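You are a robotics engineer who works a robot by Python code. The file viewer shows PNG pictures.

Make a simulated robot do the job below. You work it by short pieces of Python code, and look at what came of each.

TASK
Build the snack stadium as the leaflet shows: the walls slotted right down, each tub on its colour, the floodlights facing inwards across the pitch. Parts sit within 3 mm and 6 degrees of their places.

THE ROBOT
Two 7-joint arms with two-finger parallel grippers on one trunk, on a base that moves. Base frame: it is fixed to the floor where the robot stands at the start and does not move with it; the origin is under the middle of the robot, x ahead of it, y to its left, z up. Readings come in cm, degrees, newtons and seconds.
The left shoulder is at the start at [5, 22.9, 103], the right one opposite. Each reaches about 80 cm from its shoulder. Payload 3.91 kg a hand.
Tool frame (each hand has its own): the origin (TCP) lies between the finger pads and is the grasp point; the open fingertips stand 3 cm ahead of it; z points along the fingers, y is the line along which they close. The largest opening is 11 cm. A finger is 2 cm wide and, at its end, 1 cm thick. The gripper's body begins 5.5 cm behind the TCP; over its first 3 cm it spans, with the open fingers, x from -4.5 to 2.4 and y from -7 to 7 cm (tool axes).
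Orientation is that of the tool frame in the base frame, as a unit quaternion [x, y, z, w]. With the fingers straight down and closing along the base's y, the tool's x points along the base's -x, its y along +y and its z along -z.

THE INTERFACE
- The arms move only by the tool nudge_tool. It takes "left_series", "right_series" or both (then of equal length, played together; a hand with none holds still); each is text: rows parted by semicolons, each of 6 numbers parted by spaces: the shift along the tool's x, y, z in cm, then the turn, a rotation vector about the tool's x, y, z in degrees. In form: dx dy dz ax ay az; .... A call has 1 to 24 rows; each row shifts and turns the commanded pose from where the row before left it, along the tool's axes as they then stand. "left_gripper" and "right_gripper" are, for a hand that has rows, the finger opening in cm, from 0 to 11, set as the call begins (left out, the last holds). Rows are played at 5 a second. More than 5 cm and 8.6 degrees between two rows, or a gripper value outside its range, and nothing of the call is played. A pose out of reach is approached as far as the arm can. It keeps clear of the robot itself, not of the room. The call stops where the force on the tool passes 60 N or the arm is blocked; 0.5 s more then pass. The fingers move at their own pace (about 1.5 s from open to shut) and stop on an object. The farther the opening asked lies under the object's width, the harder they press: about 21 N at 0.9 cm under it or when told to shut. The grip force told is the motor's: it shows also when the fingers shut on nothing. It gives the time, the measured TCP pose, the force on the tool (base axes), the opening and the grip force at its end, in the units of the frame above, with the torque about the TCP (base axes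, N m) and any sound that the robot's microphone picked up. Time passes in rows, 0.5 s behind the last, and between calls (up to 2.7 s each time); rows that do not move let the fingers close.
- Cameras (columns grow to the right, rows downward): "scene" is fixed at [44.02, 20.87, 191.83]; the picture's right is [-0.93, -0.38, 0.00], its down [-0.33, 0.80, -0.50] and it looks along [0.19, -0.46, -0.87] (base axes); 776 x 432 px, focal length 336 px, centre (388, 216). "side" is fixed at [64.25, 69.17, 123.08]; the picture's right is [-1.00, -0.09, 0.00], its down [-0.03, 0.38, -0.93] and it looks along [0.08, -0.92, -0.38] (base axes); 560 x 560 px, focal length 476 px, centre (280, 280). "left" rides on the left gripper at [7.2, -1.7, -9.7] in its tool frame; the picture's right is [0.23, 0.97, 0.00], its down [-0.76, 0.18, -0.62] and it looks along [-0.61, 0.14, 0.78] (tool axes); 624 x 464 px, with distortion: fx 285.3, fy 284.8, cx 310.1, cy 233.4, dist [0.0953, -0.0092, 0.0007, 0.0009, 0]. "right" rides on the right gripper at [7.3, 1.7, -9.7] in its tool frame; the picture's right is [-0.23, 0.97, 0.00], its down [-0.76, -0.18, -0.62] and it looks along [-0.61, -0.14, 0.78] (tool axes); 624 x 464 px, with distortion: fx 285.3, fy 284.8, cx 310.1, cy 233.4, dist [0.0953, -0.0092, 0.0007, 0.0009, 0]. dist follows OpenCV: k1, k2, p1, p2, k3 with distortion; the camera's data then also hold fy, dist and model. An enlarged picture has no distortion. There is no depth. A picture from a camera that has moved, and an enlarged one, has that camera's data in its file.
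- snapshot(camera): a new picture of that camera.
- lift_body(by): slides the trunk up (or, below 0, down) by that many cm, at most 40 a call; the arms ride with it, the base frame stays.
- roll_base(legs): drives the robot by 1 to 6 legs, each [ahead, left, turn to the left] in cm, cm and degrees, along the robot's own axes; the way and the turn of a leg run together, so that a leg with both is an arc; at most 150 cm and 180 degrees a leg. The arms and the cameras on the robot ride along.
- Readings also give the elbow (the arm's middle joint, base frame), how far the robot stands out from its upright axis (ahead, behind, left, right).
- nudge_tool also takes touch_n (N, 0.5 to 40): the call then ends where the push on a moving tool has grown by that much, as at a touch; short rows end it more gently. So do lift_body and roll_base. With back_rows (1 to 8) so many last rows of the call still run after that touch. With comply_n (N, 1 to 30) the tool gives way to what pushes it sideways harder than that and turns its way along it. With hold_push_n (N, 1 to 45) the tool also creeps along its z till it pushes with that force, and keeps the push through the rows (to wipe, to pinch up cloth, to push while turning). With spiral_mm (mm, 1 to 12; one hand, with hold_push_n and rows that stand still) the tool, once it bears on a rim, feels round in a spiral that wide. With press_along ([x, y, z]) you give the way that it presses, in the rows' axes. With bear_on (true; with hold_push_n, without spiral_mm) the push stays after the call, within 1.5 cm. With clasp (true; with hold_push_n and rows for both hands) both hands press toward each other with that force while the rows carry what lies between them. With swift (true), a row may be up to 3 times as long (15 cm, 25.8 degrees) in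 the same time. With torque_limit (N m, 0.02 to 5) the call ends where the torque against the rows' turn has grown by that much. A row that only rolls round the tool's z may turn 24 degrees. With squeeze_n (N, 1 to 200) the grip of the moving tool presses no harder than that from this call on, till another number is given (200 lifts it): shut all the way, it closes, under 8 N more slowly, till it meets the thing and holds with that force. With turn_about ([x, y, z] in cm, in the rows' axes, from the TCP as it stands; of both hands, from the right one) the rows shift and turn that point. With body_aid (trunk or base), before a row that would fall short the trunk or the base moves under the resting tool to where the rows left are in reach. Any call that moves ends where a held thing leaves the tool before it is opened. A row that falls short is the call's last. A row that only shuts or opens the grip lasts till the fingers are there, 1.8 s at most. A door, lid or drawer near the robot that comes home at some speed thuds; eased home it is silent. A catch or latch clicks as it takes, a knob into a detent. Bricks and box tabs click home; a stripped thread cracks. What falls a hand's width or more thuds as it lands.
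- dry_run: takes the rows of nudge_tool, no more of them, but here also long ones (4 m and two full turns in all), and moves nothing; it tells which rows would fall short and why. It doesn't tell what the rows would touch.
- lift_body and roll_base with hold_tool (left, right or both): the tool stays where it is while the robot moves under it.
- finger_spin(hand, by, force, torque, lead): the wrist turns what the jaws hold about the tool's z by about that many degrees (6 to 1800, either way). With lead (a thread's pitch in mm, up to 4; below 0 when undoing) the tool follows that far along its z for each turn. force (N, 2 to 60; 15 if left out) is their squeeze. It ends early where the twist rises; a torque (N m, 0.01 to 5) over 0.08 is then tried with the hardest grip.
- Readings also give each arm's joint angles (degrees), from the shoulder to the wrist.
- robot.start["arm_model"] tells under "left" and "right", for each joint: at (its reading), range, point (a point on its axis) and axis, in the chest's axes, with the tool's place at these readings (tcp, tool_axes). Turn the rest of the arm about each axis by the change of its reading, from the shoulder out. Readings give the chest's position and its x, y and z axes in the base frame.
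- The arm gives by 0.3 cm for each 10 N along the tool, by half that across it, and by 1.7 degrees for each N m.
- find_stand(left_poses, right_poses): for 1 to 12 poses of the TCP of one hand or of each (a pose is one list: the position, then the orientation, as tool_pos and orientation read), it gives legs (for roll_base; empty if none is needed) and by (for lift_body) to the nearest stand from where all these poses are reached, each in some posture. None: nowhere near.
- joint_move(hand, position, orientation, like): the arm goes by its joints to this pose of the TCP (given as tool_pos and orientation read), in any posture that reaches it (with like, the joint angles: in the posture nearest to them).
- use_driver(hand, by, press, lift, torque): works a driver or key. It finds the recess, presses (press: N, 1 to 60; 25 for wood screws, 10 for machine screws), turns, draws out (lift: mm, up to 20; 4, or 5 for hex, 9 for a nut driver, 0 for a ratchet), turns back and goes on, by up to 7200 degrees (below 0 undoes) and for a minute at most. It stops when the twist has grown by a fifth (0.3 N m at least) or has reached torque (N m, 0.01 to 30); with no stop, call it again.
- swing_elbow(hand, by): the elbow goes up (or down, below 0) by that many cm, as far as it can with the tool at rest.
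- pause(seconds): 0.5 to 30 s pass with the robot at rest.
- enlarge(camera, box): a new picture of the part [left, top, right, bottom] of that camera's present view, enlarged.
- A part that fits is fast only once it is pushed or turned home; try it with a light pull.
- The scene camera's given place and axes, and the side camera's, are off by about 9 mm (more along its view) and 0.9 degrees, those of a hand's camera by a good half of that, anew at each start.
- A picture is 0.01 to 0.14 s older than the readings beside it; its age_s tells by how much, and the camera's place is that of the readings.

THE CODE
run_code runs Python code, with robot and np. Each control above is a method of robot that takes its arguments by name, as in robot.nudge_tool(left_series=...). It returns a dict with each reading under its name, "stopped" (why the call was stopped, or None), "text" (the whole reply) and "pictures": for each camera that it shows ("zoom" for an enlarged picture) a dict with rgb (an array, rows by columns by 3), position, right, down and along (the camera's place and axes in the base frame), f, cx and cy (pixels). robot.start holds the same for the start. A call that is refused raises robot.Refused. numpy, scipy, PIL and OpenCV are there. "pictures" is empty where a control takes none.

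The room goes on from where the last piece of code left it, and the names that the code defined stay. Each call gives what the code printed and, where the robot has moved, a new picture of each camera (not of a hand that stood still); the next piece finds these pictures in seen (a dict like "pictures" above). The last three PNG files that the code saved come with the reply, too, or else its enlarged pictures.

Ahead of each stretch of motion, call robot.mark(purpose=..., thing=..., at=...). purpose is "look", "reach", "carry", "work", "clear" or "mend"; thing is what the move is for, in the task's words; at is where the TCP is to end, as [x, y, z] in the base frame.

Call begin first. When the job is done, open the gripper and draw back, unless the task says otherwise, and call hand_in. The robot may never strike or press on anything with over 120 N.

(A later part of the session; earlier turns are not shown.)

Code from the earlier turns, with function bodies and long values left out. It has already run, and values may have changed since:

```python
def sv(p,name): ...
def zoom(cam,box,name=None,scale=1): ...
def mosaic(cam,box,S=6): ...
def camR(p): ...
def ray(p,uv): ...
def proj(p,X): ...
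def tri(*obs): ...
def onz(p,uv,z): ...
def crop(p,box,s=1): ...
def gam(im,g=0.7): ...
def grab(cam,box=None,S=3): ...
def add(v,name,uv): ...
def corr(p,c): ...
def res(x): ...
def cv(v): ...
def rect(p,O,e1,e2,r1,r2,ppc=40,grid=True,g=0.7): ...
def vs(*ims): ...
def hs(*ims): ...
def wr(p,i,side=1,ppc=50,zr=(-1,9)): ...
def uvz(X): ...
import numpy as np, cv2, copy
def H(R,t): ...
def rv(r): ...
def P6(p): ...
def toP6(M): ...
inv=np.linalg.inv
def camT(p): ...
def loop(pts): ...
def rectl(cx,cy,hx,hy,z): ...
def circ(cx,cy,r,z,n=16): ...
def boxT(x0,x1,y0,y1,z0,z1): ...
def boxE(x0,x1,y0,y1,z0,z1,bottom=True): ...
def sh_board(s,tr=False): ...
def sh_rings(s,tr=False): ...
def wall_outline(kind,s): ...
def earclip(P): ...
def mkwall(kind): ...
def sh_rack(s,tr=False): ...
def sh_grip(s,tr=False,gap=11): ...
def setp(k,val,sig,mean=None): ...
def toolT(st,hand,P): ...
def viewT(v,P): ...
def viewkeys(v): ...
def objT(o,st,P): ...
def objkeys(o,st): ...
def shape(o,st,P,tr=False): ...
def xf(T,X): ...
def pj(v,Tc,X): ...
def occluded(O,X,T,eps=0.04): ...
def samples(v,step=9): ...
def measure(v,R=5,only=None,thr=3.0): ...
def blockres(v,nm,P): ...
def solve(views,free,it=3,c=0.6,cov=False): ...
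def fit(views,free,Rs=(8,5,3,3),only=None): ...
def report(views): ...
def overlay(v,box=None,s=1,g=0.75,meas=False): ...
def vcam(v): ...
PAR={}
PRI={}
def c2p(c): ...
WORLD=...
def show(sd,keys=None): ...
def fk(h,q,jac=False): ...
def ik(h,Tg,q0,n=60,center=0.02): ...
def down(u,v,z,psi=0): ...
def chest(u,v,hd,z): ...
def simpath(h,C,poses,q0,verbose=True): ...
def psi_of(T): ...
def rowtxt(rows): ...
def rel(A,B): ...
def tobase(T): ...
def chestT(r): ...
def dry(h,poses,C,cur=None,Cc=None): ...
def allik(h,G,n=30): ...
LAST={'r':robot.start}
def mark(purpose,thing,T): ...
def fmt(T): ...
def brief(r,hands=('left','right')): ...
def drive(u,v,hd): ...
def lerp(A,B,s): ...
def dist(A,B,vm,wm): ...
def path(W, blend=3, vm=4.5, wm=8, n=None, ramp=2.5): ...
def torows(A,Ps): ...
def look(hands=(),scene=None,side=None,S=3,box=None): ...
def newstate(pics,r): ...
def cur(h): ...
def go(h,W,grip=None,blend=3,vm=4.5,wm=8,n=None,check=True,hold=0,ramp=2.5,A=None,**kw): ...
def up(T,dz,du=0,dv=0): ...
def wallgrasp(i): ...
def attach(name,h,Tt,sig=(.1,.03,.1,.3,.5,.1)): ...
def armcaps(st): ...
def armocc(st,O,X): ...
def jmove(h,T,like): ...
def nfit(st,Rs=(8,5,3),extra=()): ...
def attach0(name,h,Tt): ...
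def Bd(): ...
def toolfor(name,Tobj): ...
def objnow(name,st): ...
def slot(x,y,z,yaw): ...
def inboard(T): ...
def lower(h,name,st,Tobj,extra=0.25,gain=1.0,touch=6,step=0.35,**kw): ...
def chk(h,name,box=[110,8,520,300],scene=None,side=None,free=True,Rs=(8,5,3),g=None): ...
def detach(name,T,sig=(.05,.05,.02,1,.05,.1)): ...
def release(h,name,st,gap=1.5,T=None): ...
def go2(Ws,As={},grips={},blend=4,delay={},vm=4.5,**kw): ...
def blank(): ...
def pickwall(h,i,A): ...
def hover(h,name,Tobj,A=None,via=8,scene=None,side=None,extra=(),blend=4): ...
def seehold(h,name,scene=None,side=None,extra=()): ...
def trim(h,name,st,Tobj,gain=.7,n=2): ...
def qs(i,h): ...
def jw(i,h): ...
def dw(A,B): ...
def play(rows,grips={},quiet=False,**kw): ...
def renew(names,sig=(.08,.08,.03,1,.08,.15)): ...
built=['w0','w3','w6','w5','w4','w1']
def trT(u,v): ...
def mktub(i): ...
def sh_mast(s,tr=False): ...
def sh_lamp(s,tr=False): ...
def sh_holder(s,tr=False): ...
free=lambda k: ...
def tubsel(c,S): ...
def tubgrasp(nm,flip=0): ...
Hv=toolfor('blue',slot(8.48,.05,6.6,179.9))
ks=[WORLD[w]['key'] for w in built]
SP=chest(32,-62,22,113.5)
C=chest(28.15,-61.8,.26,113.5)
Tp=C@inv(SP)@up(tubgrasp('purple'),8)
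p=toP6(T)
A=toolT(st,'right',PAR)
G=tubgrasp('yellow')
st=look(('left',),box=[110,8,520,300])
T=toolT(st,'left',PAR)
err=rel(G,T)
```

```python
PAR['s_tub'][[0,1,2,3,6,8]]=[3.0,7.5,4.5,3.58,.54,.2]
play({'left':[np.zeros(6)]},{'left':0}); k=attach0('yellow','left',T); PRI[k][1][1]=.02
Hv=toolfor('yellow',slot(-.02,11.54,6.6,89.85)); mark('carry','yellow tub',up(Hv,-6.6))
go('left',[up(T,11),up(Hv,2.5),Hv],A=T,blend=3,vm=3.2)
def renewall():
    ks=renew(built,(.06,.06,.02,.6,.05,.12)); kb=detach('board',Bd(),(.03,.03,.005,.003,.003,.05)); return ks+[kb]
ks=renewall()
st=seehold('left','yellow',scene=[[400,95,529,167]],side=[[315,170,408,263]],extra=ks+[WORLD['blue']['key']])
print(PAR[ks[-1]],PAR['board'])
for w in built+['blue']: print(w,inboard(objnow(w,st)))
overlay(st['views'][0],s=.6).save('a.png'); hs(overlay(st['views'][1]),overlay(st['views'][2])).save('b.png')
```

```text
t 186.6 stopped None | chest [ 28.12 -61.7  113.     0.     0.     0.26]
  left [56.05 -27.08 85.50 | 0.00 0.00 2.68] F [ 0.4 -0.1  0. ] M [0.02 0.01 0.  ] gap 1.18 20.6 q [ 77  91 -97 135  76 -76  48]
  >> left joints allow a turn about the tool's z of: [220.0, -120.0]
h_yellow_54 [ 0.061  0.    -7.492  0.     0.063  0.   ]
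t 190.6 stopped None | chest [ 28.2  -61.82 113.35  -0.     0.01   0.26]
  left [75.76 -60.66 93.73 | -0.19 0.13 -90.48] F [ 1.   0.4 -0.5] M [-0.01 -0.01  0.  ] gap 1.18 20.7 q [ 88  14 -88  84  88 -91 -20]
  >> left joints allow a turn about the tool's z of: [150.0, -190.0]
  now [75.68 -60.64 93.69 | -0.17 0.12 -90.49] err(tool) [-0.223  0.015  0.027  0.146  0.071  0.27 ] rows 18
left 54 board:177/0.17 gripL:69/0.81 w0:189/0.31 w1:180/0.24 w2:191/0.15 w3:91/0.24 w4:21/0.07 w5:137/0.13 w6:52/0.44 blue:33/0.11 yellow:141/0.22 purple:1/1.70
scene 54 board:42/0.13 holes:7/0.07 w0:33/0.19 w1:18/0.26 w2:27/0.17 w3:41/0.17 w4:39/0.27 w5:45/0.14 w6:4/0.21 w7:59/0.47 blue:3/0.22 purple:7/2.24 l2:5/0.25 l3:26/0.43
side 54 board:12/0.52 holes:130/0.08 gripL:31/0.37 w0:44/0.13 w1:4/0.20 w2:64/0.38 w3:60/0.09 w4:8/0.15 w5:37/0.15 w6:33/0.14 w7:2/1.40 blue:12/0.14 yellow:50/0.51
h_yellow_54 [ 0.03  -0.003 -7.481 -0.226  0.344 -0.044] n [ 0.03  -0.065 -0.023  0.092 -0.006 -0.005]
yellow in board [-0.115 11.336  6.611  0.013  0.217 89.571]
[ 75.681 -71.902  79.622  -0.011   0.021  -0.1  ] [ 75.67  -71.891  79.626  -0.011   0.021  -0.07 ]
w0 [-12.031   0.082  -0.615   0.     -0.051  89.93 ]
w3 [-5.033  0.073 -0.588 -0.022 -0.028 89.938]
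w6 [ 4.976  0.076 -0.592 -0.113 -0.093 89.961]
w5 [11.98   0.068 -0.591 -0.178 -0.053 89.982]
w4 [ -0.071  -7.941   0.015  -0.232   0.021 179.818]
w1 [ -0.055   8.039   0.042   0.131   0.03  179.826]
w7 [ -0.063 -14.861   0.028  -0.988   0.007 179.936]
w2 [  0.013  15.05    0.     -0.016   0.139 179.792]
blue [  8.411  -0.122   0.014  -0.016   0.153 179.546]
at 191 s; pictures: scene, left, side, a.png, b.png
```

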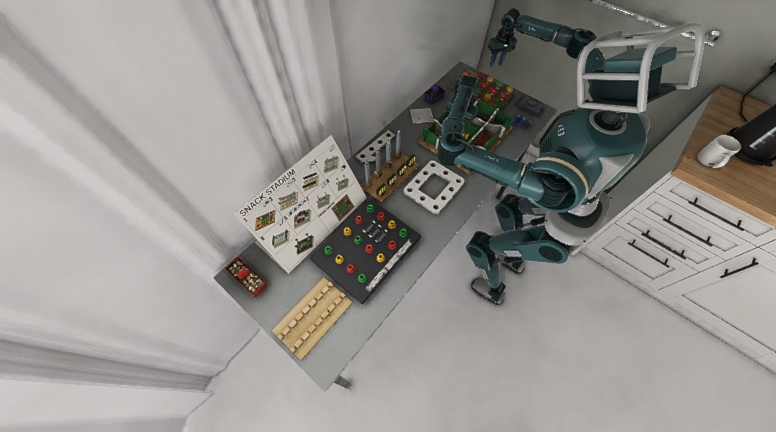

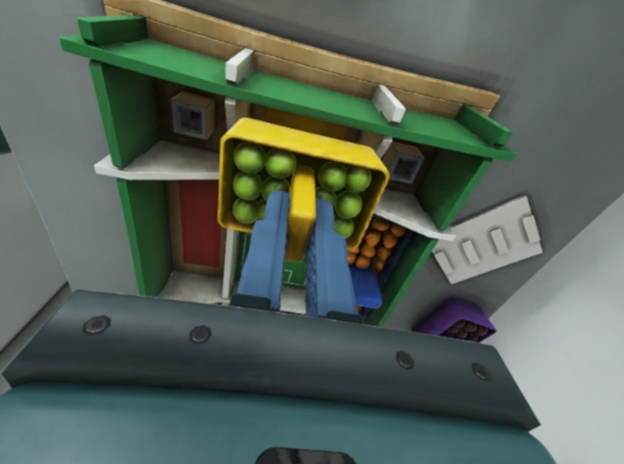

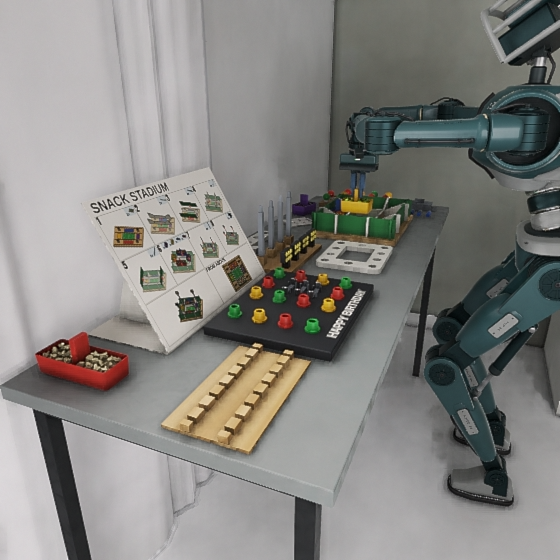

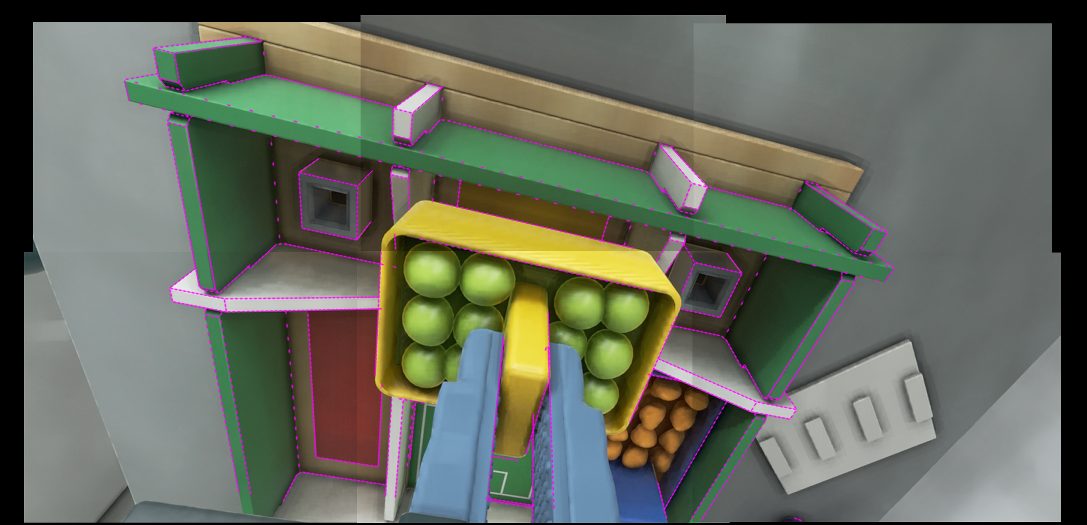

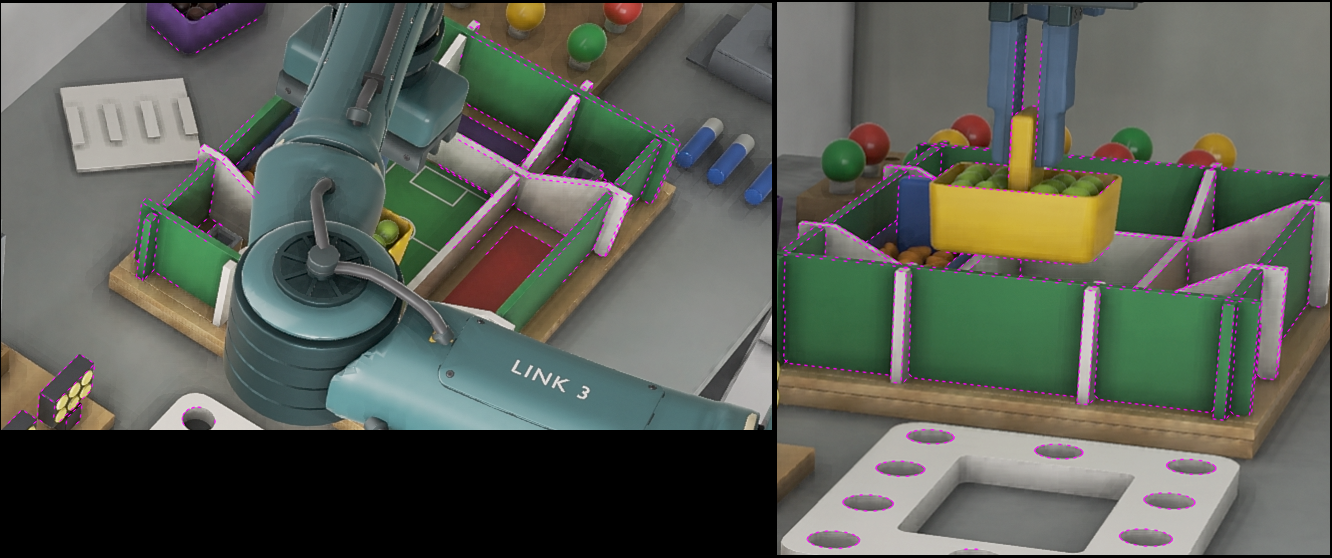

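```python
lower('left','yellow',st,slot(-.02,11.52,0,89.85),gain=.7,step=.45,touch=5,extra=.3)
st=chk('left','yellow',box=[10,8,614,300],g=(.03,.02,.05,.2,.3,.1)); overlay(st['views'][0],s=.55).save('a.png')
```

```text
t 194.2 stopped None | chest [ 28.16 -61.81 113.36  -0.01  -0.02   0.26]
  left [75.51 -60.49 87.03 | 0.07 0.09 -90.48] F [1.1 1.3 3.4] M [ 0.05 -0.11  0.02] gap 1.18 20.6 q [ 81  14 -91  83  82 -86 -21]
  >> left joints allow a turn about the tool's z of: [150.0, -190.0]
left 55 board:196/0.36 gripL:68/0.82 w0:143/0.29 w1:267/0.39 w2:214/0.13 w3:153/0.34 w5:146/0.35 w6:131/0.51 blue:11/0.71 yellow:68/0.26
h_yellow_55 [ 0.021 -0.026 -7.555 -0.302  0.554 -0.003] n [ 0.046  0.026  0.006 -0.014 -0.024 -0.073]
yellow in board [-0.118 11.443 -0.092 -0.331  0.484 89.78 ]
at 194 s; pictures: scene, left, side, a.png
```

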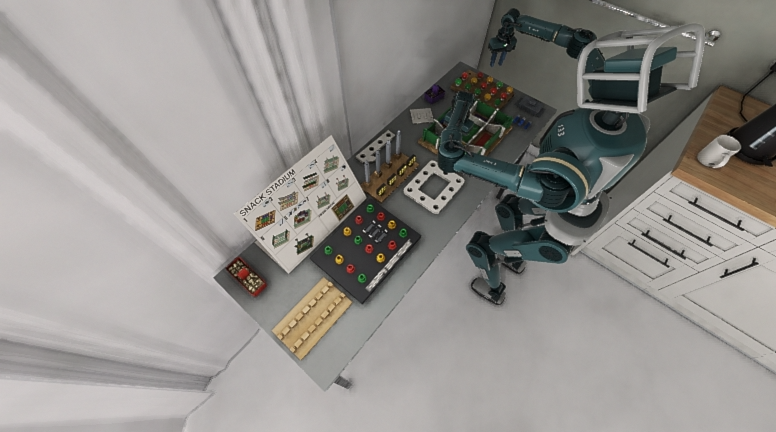

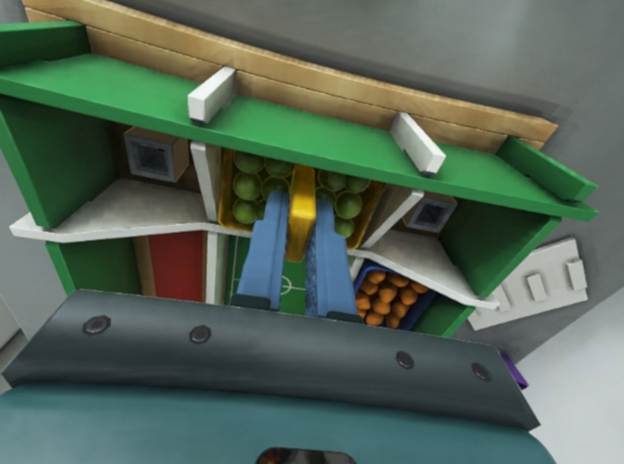

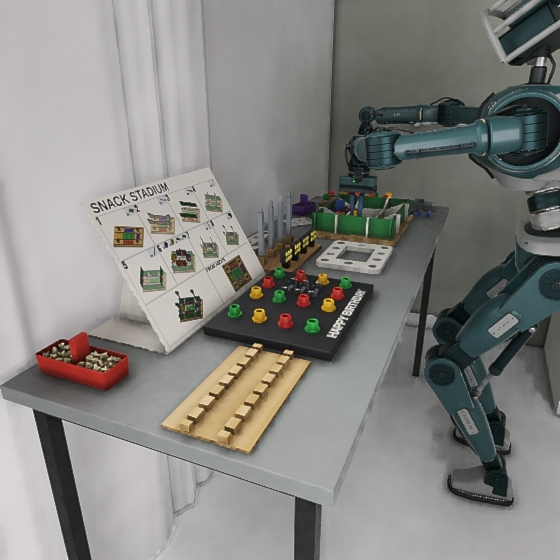

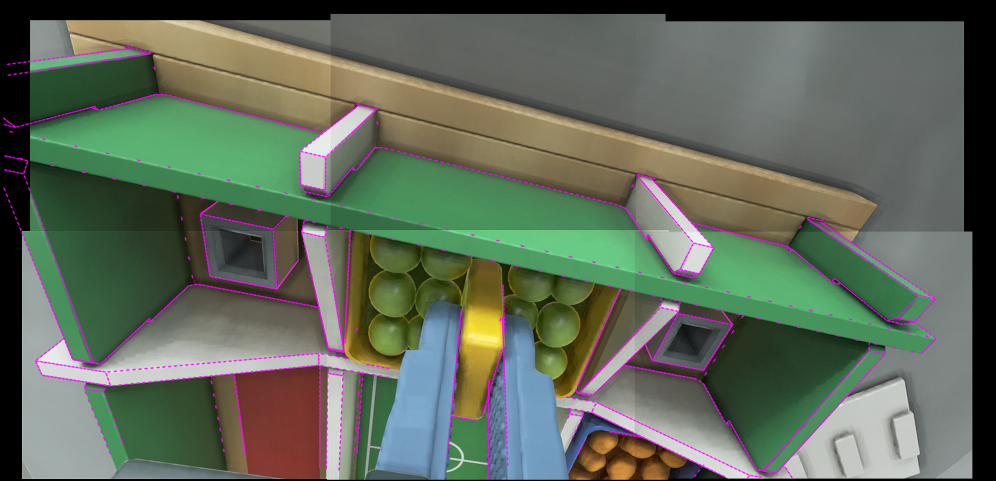

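```python
SR=chest(32,9,-24,113.4); C=chest(28.15,-61.8,.26,113.4)
def arc(C0,C1,n=8):
    from scipy.linalg import logm,expm
    L=np.real(logm(inv(C0)@C1)); return [C0@expm(L*s) for s in np.linspace(0,1,n)]
Hr=up(tubgrasp('red',-180),8.5); Tp=C@inv(SR)@Hr; print(fmt(Hr),fmt(Tp))
for Cc in arc(C,SP,4)+arc(SP,SR): print(toP6(Cc)[[0,1,5]].round(0),fmt(Cc@inv(C)@Tp))
def settub(h,nm,st):
    p=toP6(objnow(nm,st)); p[3:5]=0; p[2]=Bd()[2,3]
    release(h,nm,st,gap=3.2,T=P6(p)); PRI[WORLD[nm]['key']][1][:]=[.1,.1,.03,.2,.2,.5]
mark('clear','yellow tub',Tp)
settub('left','yellow',st)
A=toolT(st,'left',PAR)
go('left',[up(A,8),Tp],A=A,blend=2.5)
mark('reach','purple tub',tubgrasp('purple'))
r=drive(32,-62,22)
st=look(('right',),scene=[[405,75,534,147]]); nfit(st,(10,6,4,3),['purple']); report(st['views']); print(PAR['purple'],fmt(toolT(st,'right',PAR)))
overlay(st['views'][0],s=.55).save('a.png')
```

```text
[97.27 35.00 93.99 | 0.00 0.00 -89.98] [76.98 -11.28 93.99 | 0.00 0.00 -65.72]
[ 28. -62.   0.] [76.98 -11.28 93.99 | 0.00 0.00 -65.72]
[ 29. -62.   8.] [71.48 -5.75 94.03 | 0.00 0.00 -58.47]
[ 31. -62.  15.] [65.34 -0.96 94.06 | 0.00 0.00 -51.23]
[ 32. -62.  22.] [58.64 3.01 94.09 | 0.00 0.00 -43.98]
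[ 32. -62.  22.] [58.64 3.01 94.09 | 0.00 0.00 -43.98]
[ 28. -52.  15.] [62.39 9.34 94.08 | 0.00 0.00 -50.55]
[ 26. -42.   9.] [66.84 15.20 94.07 | 0.00 0.00 -57.12]
[ 25. -32.   2.] [71.94 20.51 94.05 | 0.00 0.00 -63.69]
[ 25. -21.  -4.] [77.60 25.20 94.04 | 0.00 0.00 -70.27]
[ 26. -11. -11.] [83.77 29.21 94.02 | 0.00 0.00 -76.84]
[ 28.  -1. -17.] [90.35 32.49 94.01 | 0.00 0.00 -83.41]
[ 32.   9. -24.] [97.27 35.00 93.99 | 0.00 0.00 -89.98]
t 195.4 stopped None | chest [ 28.2  -61.82 113.35   0.     0.     0.26]
  left [75.53 -60.50 87.04 | -0.09 0.07 -90.48] F [0.1 0.6 0. ] M [ 0.03 -0.   -0.01] gap 3.17 0.0 q [ 81  14 -91  83  82 -86 -21]
  >> left joints allow a turn about the tool's z of: [150.0, -210.0]
t 199.0 stopped None | chest [ 28.24 -61.88 113.22   0.     0.     0.26]
  left [76.82 -11.22 93.99 | 0.02 0.32 -65.37] F [-0.   0.8 -0.2] M [-0.03  0.01 -0.01] gap 3.17 0.2 q [ 86  67 -85  71  88 -91 -61]
  >> left joints allow a turn about the tool's z of: [110.0, -230.0]
  now [76.98 -11.13 93.96 | 0.07 0.31 -65.37] err(tool) [ 0.131  0.062  0.037 -0.067  0.313 -0.351] rows 15
leg [3.7, -0.8, 21.7]
t 200.6 stopped None | chest [ 32.03 -61.89 113.19   0.01  -0.01  21.32]
  left [59.26 2.85 93.99 | 0.04 0.16 -44.35] F [ 0.4 -0.4  0.5] M [-0.02  0.03  0.02] gap 3.17 0.1 q [ 86  67 -85  72  88 -91 -61]
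  right [100.89 -83.44 93.62 | -0.13 -0.39 -14.19] F [ 0.3 -0.3  0.1] M [-0.01 -0.01  0.01] gap 3.16 0.0 q [  92   50  -95   55  -88   88 -140]
right 56 gripR:73/0.89 purple:148/0.18
scene 56 board:78/0.17 w0:42/0.22 w1:32/0.19 w2:56/0.33 w3:53/0.20 w4:67/0.29 w5:88/0.09 w6:79/0.17 w7:83/0.49 blue:42/0.56 yellow:14/0.15 purple:38/0.59
[101.301 -82.783  78.      0.      0.001 -13.58 ] [100.85 -83.44 93.65 | -0.09 -0.36 -14.15]
at 201 s; pictures: scene, right, left, side, a.png
```

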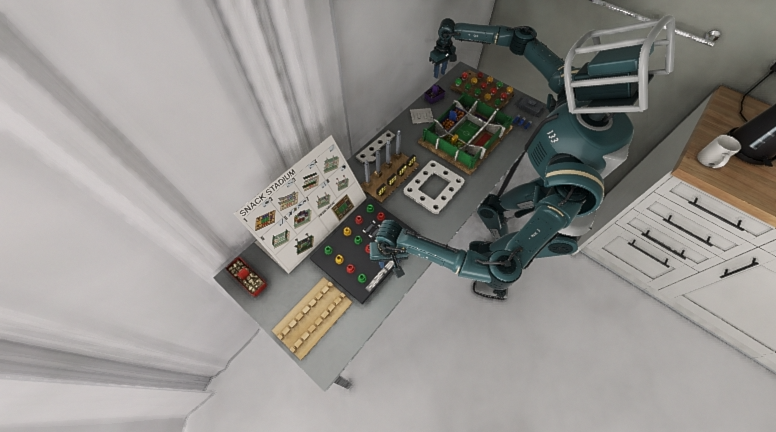

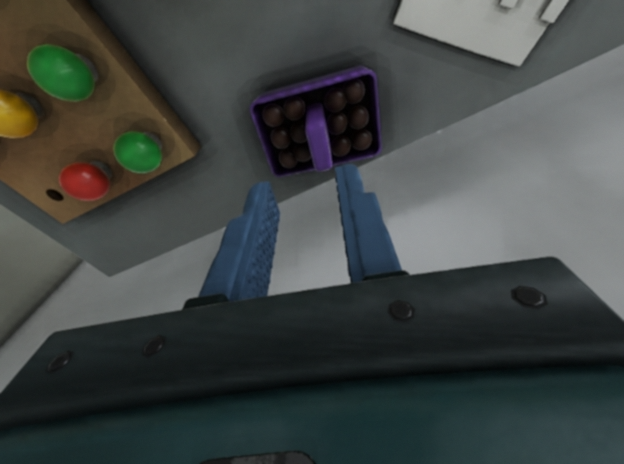

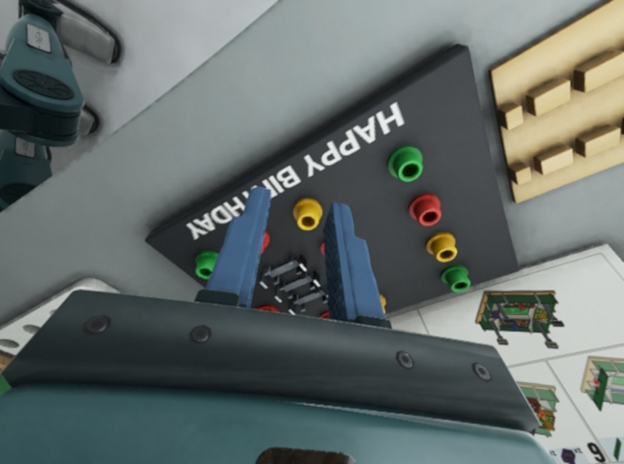

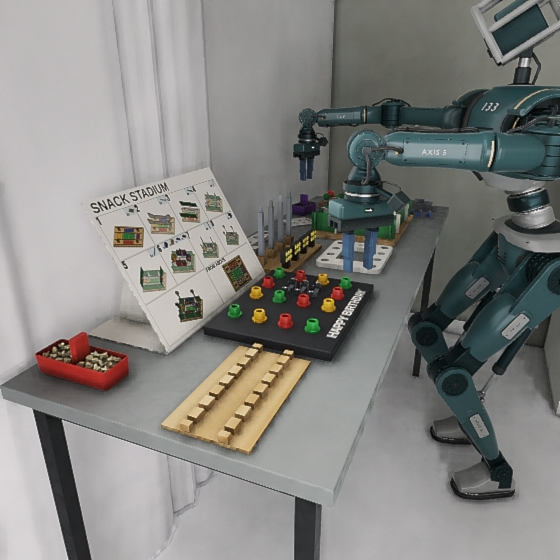

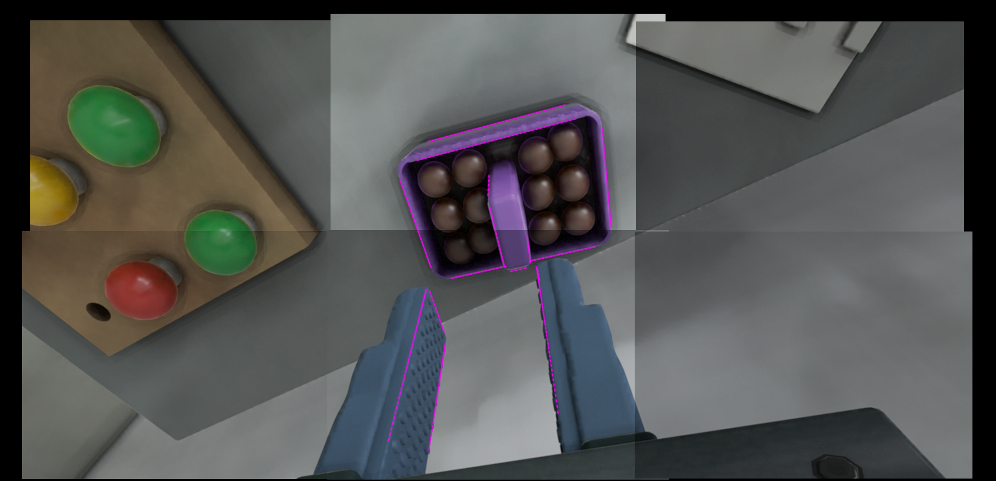

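```python
def picktub(h,nm,st,flip=0):
    G=tubgrasp(nm,flip)
    go(h,[up(G,4),G],A=toolT(st,h,PAR),vm=1.4,blend=1)
    st=look((h,),box=[110,8,520,300]); nfit(st,(8,5,3)); report(st['views']); T=toolT(st,h,PAR); err=rel(G,T); print('grasp err',err); overlay(st['views'][0],s=.5).save('g.png')
    assert abs(err[1])<.35 and abs(err[0])<.4
    play({h:[np.zeros(6)]},{h:0}); k=attach0(nm,h,T); PRI[k][1][1]=.02
    assert 1<LAST['r'][h+'_finger_gap']<1.35
    return T
T=picktub('right','purple',st)
Hv=toolfor('purple',slot(-.03,-11.45,6.6,89.85)); mark('carry','purple tub',up(Hv,-6.6))
go('right',[up(T,11.5),up(Hv,3),Hv],A=T,blend=3,vm=3.2)
ks=renewall()
st=seehold('right','purple',scene=[[410,80,539,152]],side=[[315,160,408,253]],extra=ks+[WORLD[t]['key'] for t in('blue','yellow')])
for w in built+['blue','yellow']: print(w,inboard(objnow(w,st)))
overlay(st['views'][0],s=.6).save('a.png'); hs(overlay(st['views'][1]),overlay(st['views'][2])).save('b.png')
```

```text
t 202.6 stopped None | chest [ 32.05 -61.87 113.19   0.     0.    21.35]
  right [101.34 -82.70 85.57 | -0.02 -0.36 -13.60] F [1.5 0.5 0.1] M [ 0.   -0.01 -0.01] gap 3.16 0.0 q [  83   47  -95   50  -88   79 -142]
  >> right joints allow a turn about the tool's z of: [310.0, -30.0]
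  now [101.26 -82.71 85.54 | -0.05 -0.35 -13.63] err(tool) [ 0.06   0.056 -0.038  0.053 -0.354  0.045] rows 8
right 57 gripR:79/0.99 purple:170/0.29
grasp err [ 0.035  0.065 -0.09  -0.038 -0.311  0.061]
t 203.4 stopped None | chest [ 32.05 -61.87 113.19   0.     0.    21.35]
  right [101.36 -82.73 85.55 | 0.11 0.03 -13.71] F [-0.1  0.3  0.6] M [0.01 0.08 0.01] gap 1.16 20.9 q [  83   47  -95   50  -87   79 -142]
  >> right joints allow a turn about the tool's z of: [310.0, -30.0]
h_purple_58 [ 0.007  0.    -7.59   0.    -0.311  0.   ]
t 207.0 stopped None | chest [ 32.07 -61.88 113.43   0.     0.01  21.35]
  right [75.87 -83.47 93.92 | -0.32 -0.05 -90.48] F [ 0.4 -0.2 -1.1] M [ 0.01 -0.01  0.  ] gap 1.16 20.9 q [ 91  87 -92 126 -90  89 -28]
  >> right joints allow a turn about the tool's z of: [200.0, -140.0]
  now [75.87 -83.49 93.92 | -0.35 -0.12 -90.44] err(tool) [-0.172  0.239 -0.106  0.329  0.198  0.19 ] rows 16
right 58 board:227/0.32 gripR:70/0.49 w0:108/0.17 w3:38/0.21 w4:368/0.38 w5:117/0.30 w6:37/0.38 w7:63/0.63 blue:29/0.14 purple:154/0.11
scene 58 board:84/0.19 w0:45/0.20 w1:54/0.19 w2:73/0.26 w3:60/0.18 w4:71/0.20 w5:86/0.10 w6:70/0.13 w7:54/0.41 blue:42/0.32 yellow:22/0.20 purple:40/0.64
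side 58 board:9/0.40 holes:51/0.11 gripL:30/0.27 w0:14/0.17 w1:4/0.19 w2:32/0.24 w4:2/0.27 w5:15/0.26 w6:4/0.06
h_purple_58 [-0.016  0.026 -7.562  0.402  0.066 -0.039] n [ 0.055 -0.054  0.031  0.025  0.102 -0.035]
purple in board [  0.079 -11.564   6.711   0.755   0.078  89.63 ]
w0 [-12.037   0.068  -0.602   0.046  -0.052  89.889]
w3 [-5.031  0.059 -0.585  0.025 -0.01  89.895]
w6 [ 4.957  0.116 -0.571  0.076 -0.1   89.956]
w5 [12.01   0.027 -0.585 -0.476 -0.045 89.946]
w4 [ -0.062  -7.955   0.05   -0.067   0.026 179.73 ]
w1 [ -0.041   8.036   0.044  -0.039   0.035 179.806]
w7 [ -0.063 -14.943   0.025  -0.416   0.011 179.769]
w2 [  0.014  15.024  -0.011  -0.447   0.139 179.829]
blue [  8.405  -0.045   0.044   0.002  -0.003 179.967]
yellow [-0.131 11.535 -0.002 -0.081 -0.042 89.739]
at 207 s; pictures: scene, right, side, g.png, a.png, b.png
```

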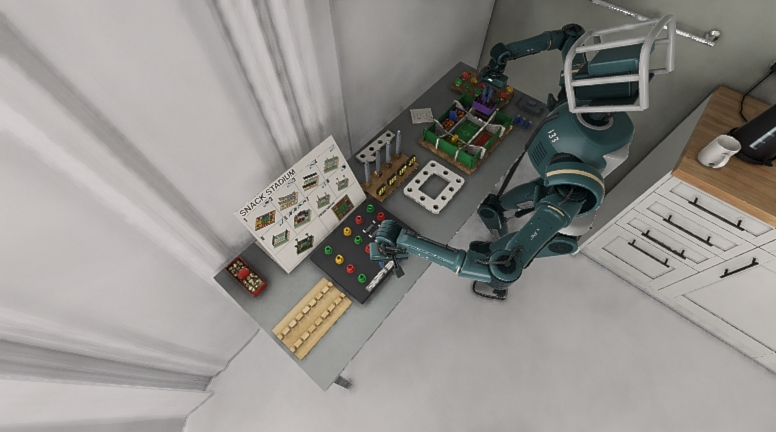

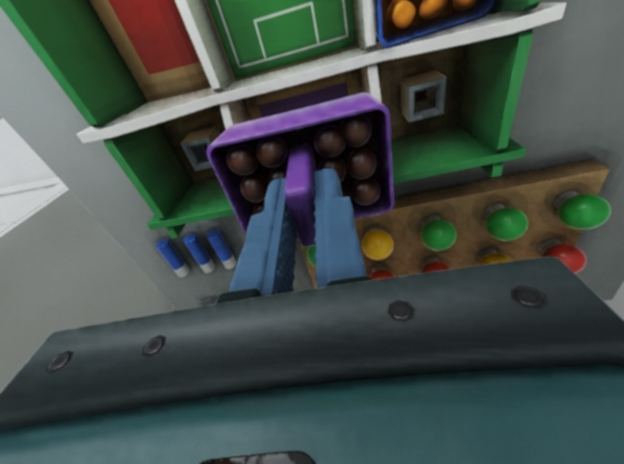

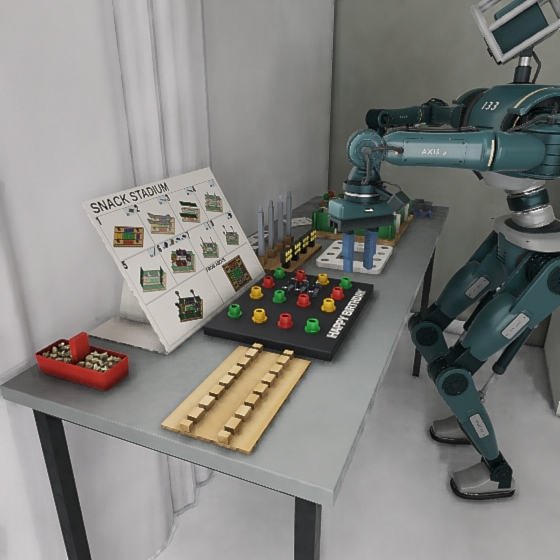

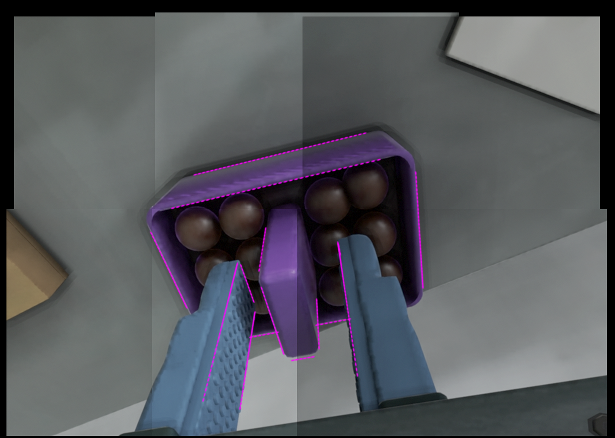

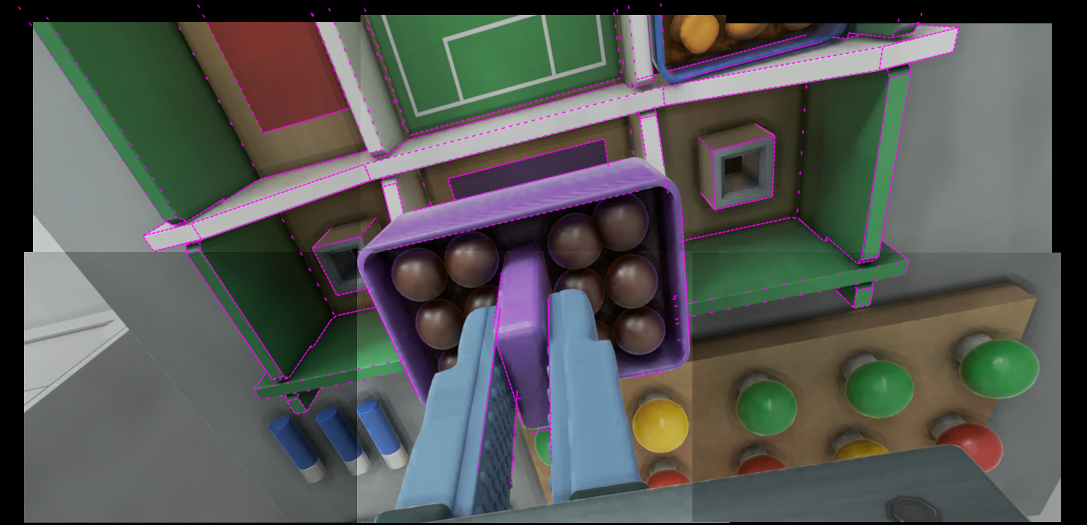

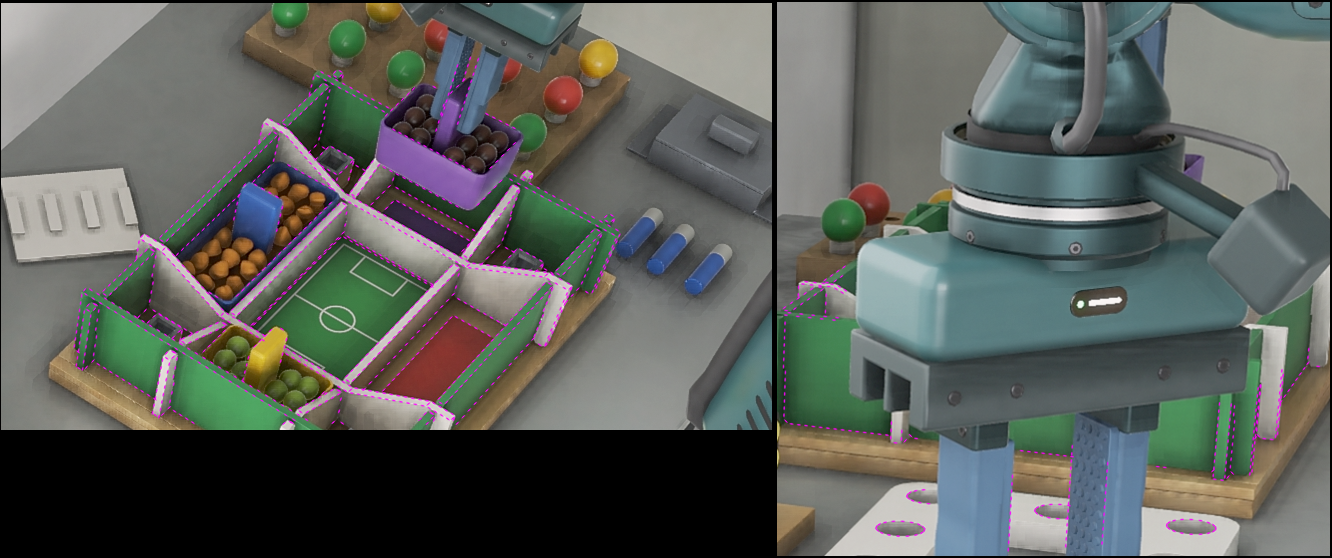

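```python
lower('right','purple',st,slot(-.02,-11.47,0,89.85),gain=.5,step=.45,touch=5,extra=.3)
st=chk('right','purple',box=[10,8,614,300],scene=[[410,80,539,152]],g=(.03,.02,.05,.2,.3,.1)); overlay(st['views'][0],s=.55).save('a.png')
```

```text
t 210.9 stopped stopped in row 16 (right hand): the force on the tool changed by as much as was asked; the commanded pose now lies on the row's line, as far along as the tool got | chest [ 32.06 -61.87 113.43  -0.    -0.01  21.35]
  right [75.73 -83.35 87.21 | -0.11 -0.35 -90.00] F [ 0.3 -0.1 -0.6] M [ 0.02 -0.05 -0.02] gap 1.16 20.7 q [  83   85  -98  125 -100   79  -28]
  >> right joints allow a turn about the tool's z of: [200.0, -140.0] / stopped in row 16 (right hand): the force on the tool changed by as much as was asked; the commanded pose now lies on the row's line, as far along as the tool got
right 59 board:231/0.47 gripR:67/0.40 w0:102/0.41 w3:117/0.19 w4:329/0.41 w5:92/0.46 w6:119/0.22 w7:90/0.44 blue:41/0.47 purple:116/0.12
scene 59 board:70/0.24 w0:44/0.24 w1:54/0.20 w2:73/0.26 w3:59/0.18 w4:71/0.21 w5:86/0.11 w6:75/0.17 w7:47/0.44 blue:42/0.31 yellow:22/0.20 purple:19/0.22
h_purple_59 [-0.032  0.045 -7.61   0.554  0.123 -0.139] n [-0.026  0.092  0.077 -0.114  0.089 -0.103]
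purple in board [  0.035 -11.516  -0.047   0.47    0.453  90.014]
at 211 s; pictures: scene, right, side, a.png
```

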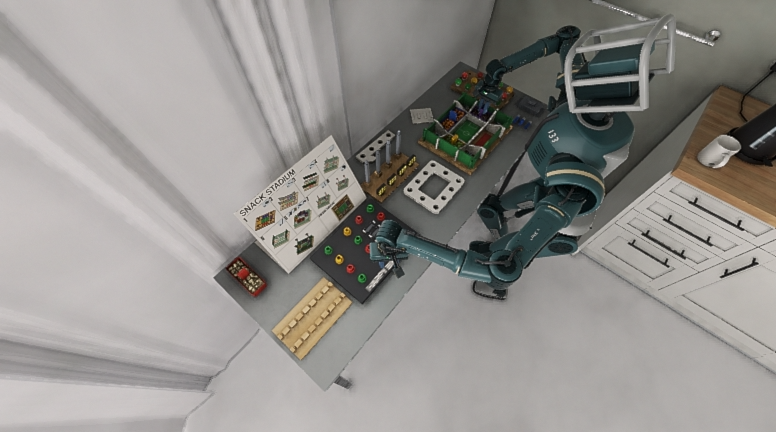

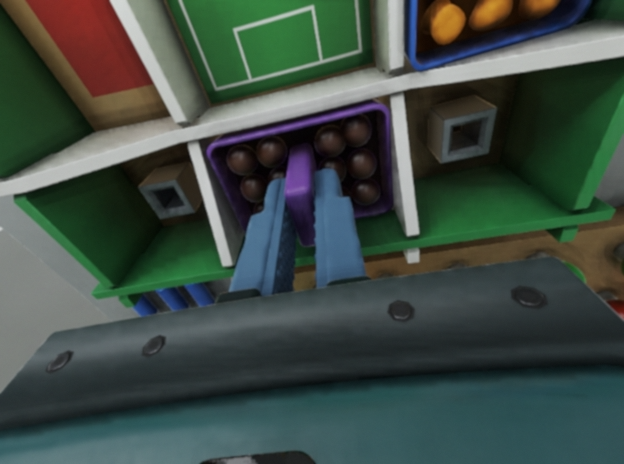

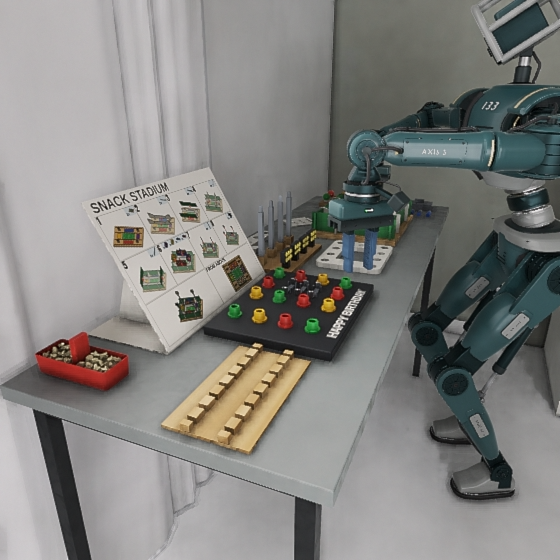

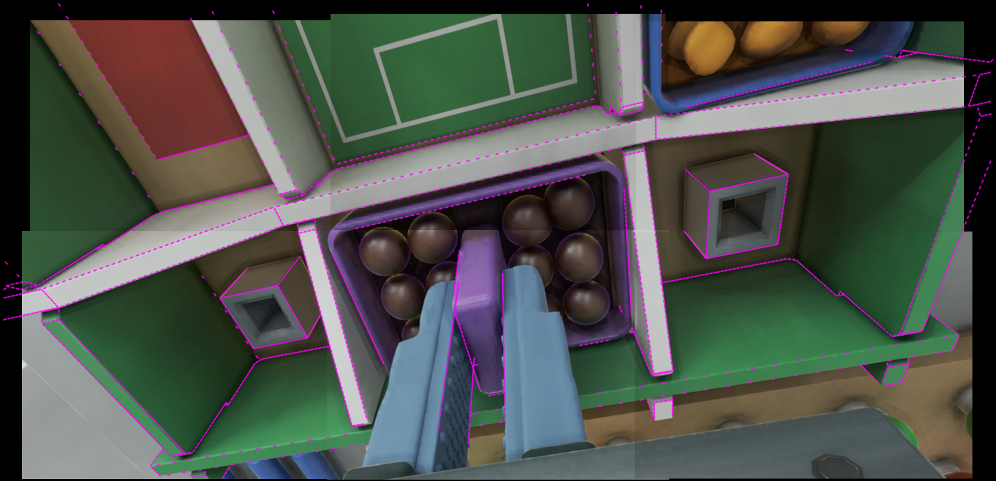

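```python
A=toolT(st,'right',PAR); mark('clear','purple tub',up(A,10))
settub('right','purple',st)
go('right',[up(A,10)],A=A,vm=3)
mark('reach','red tub',tubgrasp('red',-180))
r=drive(32,9.5,-24)
ks=renewall(); tk=[WORLD[t]['key'] for t in('blue','yellow','purple')]
st=look(('left',),scene=[[405,85,534,157]]); nfit(st,(10,6,4,3),['red']+ks+tk); report(st['views']); print(PAR['red'],fmt(toolT(st,'left',PAR)),PAR[ks[-1]])
for w in built+['blue','yellow','purple']: print(w,inboard(objnow(w,st)))
overlay(st['views'][0],s=.55).save('a.png');overlay(st['views'][1],s=1.5).save('b.png')
```

```text
t 211.6 stopped None | chest [ 32.06 -61.87 113.43   0.     0.    21.35]
  right [75.68 -83.47 87.22 | 0.05 -0.32 -90.00] F [ 0.8 -0.2  0.5] M [0.01 0.   0.  ] gap 3.18 0.2 q [  82   85  -98  125 -100   78  -28]
  >> right joints allow a turn about the tool's z of: [200.0, -140.0]
t 213.1 stopped None | chest [ 32.06 -61.87 113.43  -0.    -0.01  21.35]
  right [75.52 -83.51 97.02 | 0.05 -0.32 -90.00] F [0.  0.  0.6] M [ 0.03  0.01 -0.01] gap 3.18 0.0 q [ 91  87 -86 127 -87  95 -28]
  >> right joints allow a turn about the tool's z of: [200.0, -140.0]
  now [75.60 -83.40 97.06 | 0.06 -0.35 -90.01] err(tool) [-0.073 -0.139  0.124  0.002 -0.01   0.091] rows 6
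leg [-1.8, 73.2, -45.4]
t 219.7 stopped None | chest [ 31.3    7.49 113.4    0.01  -0.02 -23.37]
  left [96.15 34.32 94.02 | -0.05 0.32 -89.01] F [-0.7  0.1 -0.1] M [ 0.02 -0.02 -0.01] gap 3.17 0.1 q [ 86  67 -85  72  88 -91 -61]
  right [47.15 -38.62 97.02 | 0.03 -0.36 -134.62] F [-0.1 -0.  -0.4] M [-0.   -0.02  0.01] gap 3.18 0.0 q [ 91  87 -86 127 -87  95 -28]
left 60 rings:9/0.42 gripL:64/1.00 red:175/0.13
scene 60 board:78/0.21 w0:47/0.23 w1:58/0.17 w2:88/0.29 w3:69/0.16 w4:68/0.19 w5:91/0.08 w6:81/0.14 w7:66/0.17 blue:42/0.26 yellow:22/0.23 purple:28/0.16 l3:4/0.12
[97.295 35.066 78.    -0.    -0.    89.908] [96.28 34.38 94.04 | -0.04 0.28 -88.99] [ 75.673 -71.905  79.617  -0.011   0.02   -0.079]
w0 [-12.023   0.102  -0.604   0.002  -0.053  89.923]
w3 [-5.02   0.072 -0.584  0.004 -0.011 89.903]
w6 [ 4.965  0.112 -0.567  0.065 -0.088 89.967]
w5 [12.013  0.05  -0.585 -0.423 -0.037 89.945]
w4 [ -0.069  -7.928   0.049   0.08    0.027 179.75 ]
w1 [ -0.041   8.058   0.045  -0.083   0.041 179.794]
w7 [ -0.062 -14.92    0.022  -0.135   0.01  179.761]
w2 [  0.034  15.034  -0.01   -0.475   0.134 179.842]
blue [  8.439  -0.084   0.006  -0.021   0.017 179.796]
yellow [-0.127 11.552 -0.002 -0.067 -0.054 89.791]
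purple [  0.056 -11.412  -0.013   0.09   -0.092  89.964]
at 220 s; pictures: scene, right, left, side, a.png, b.png
```

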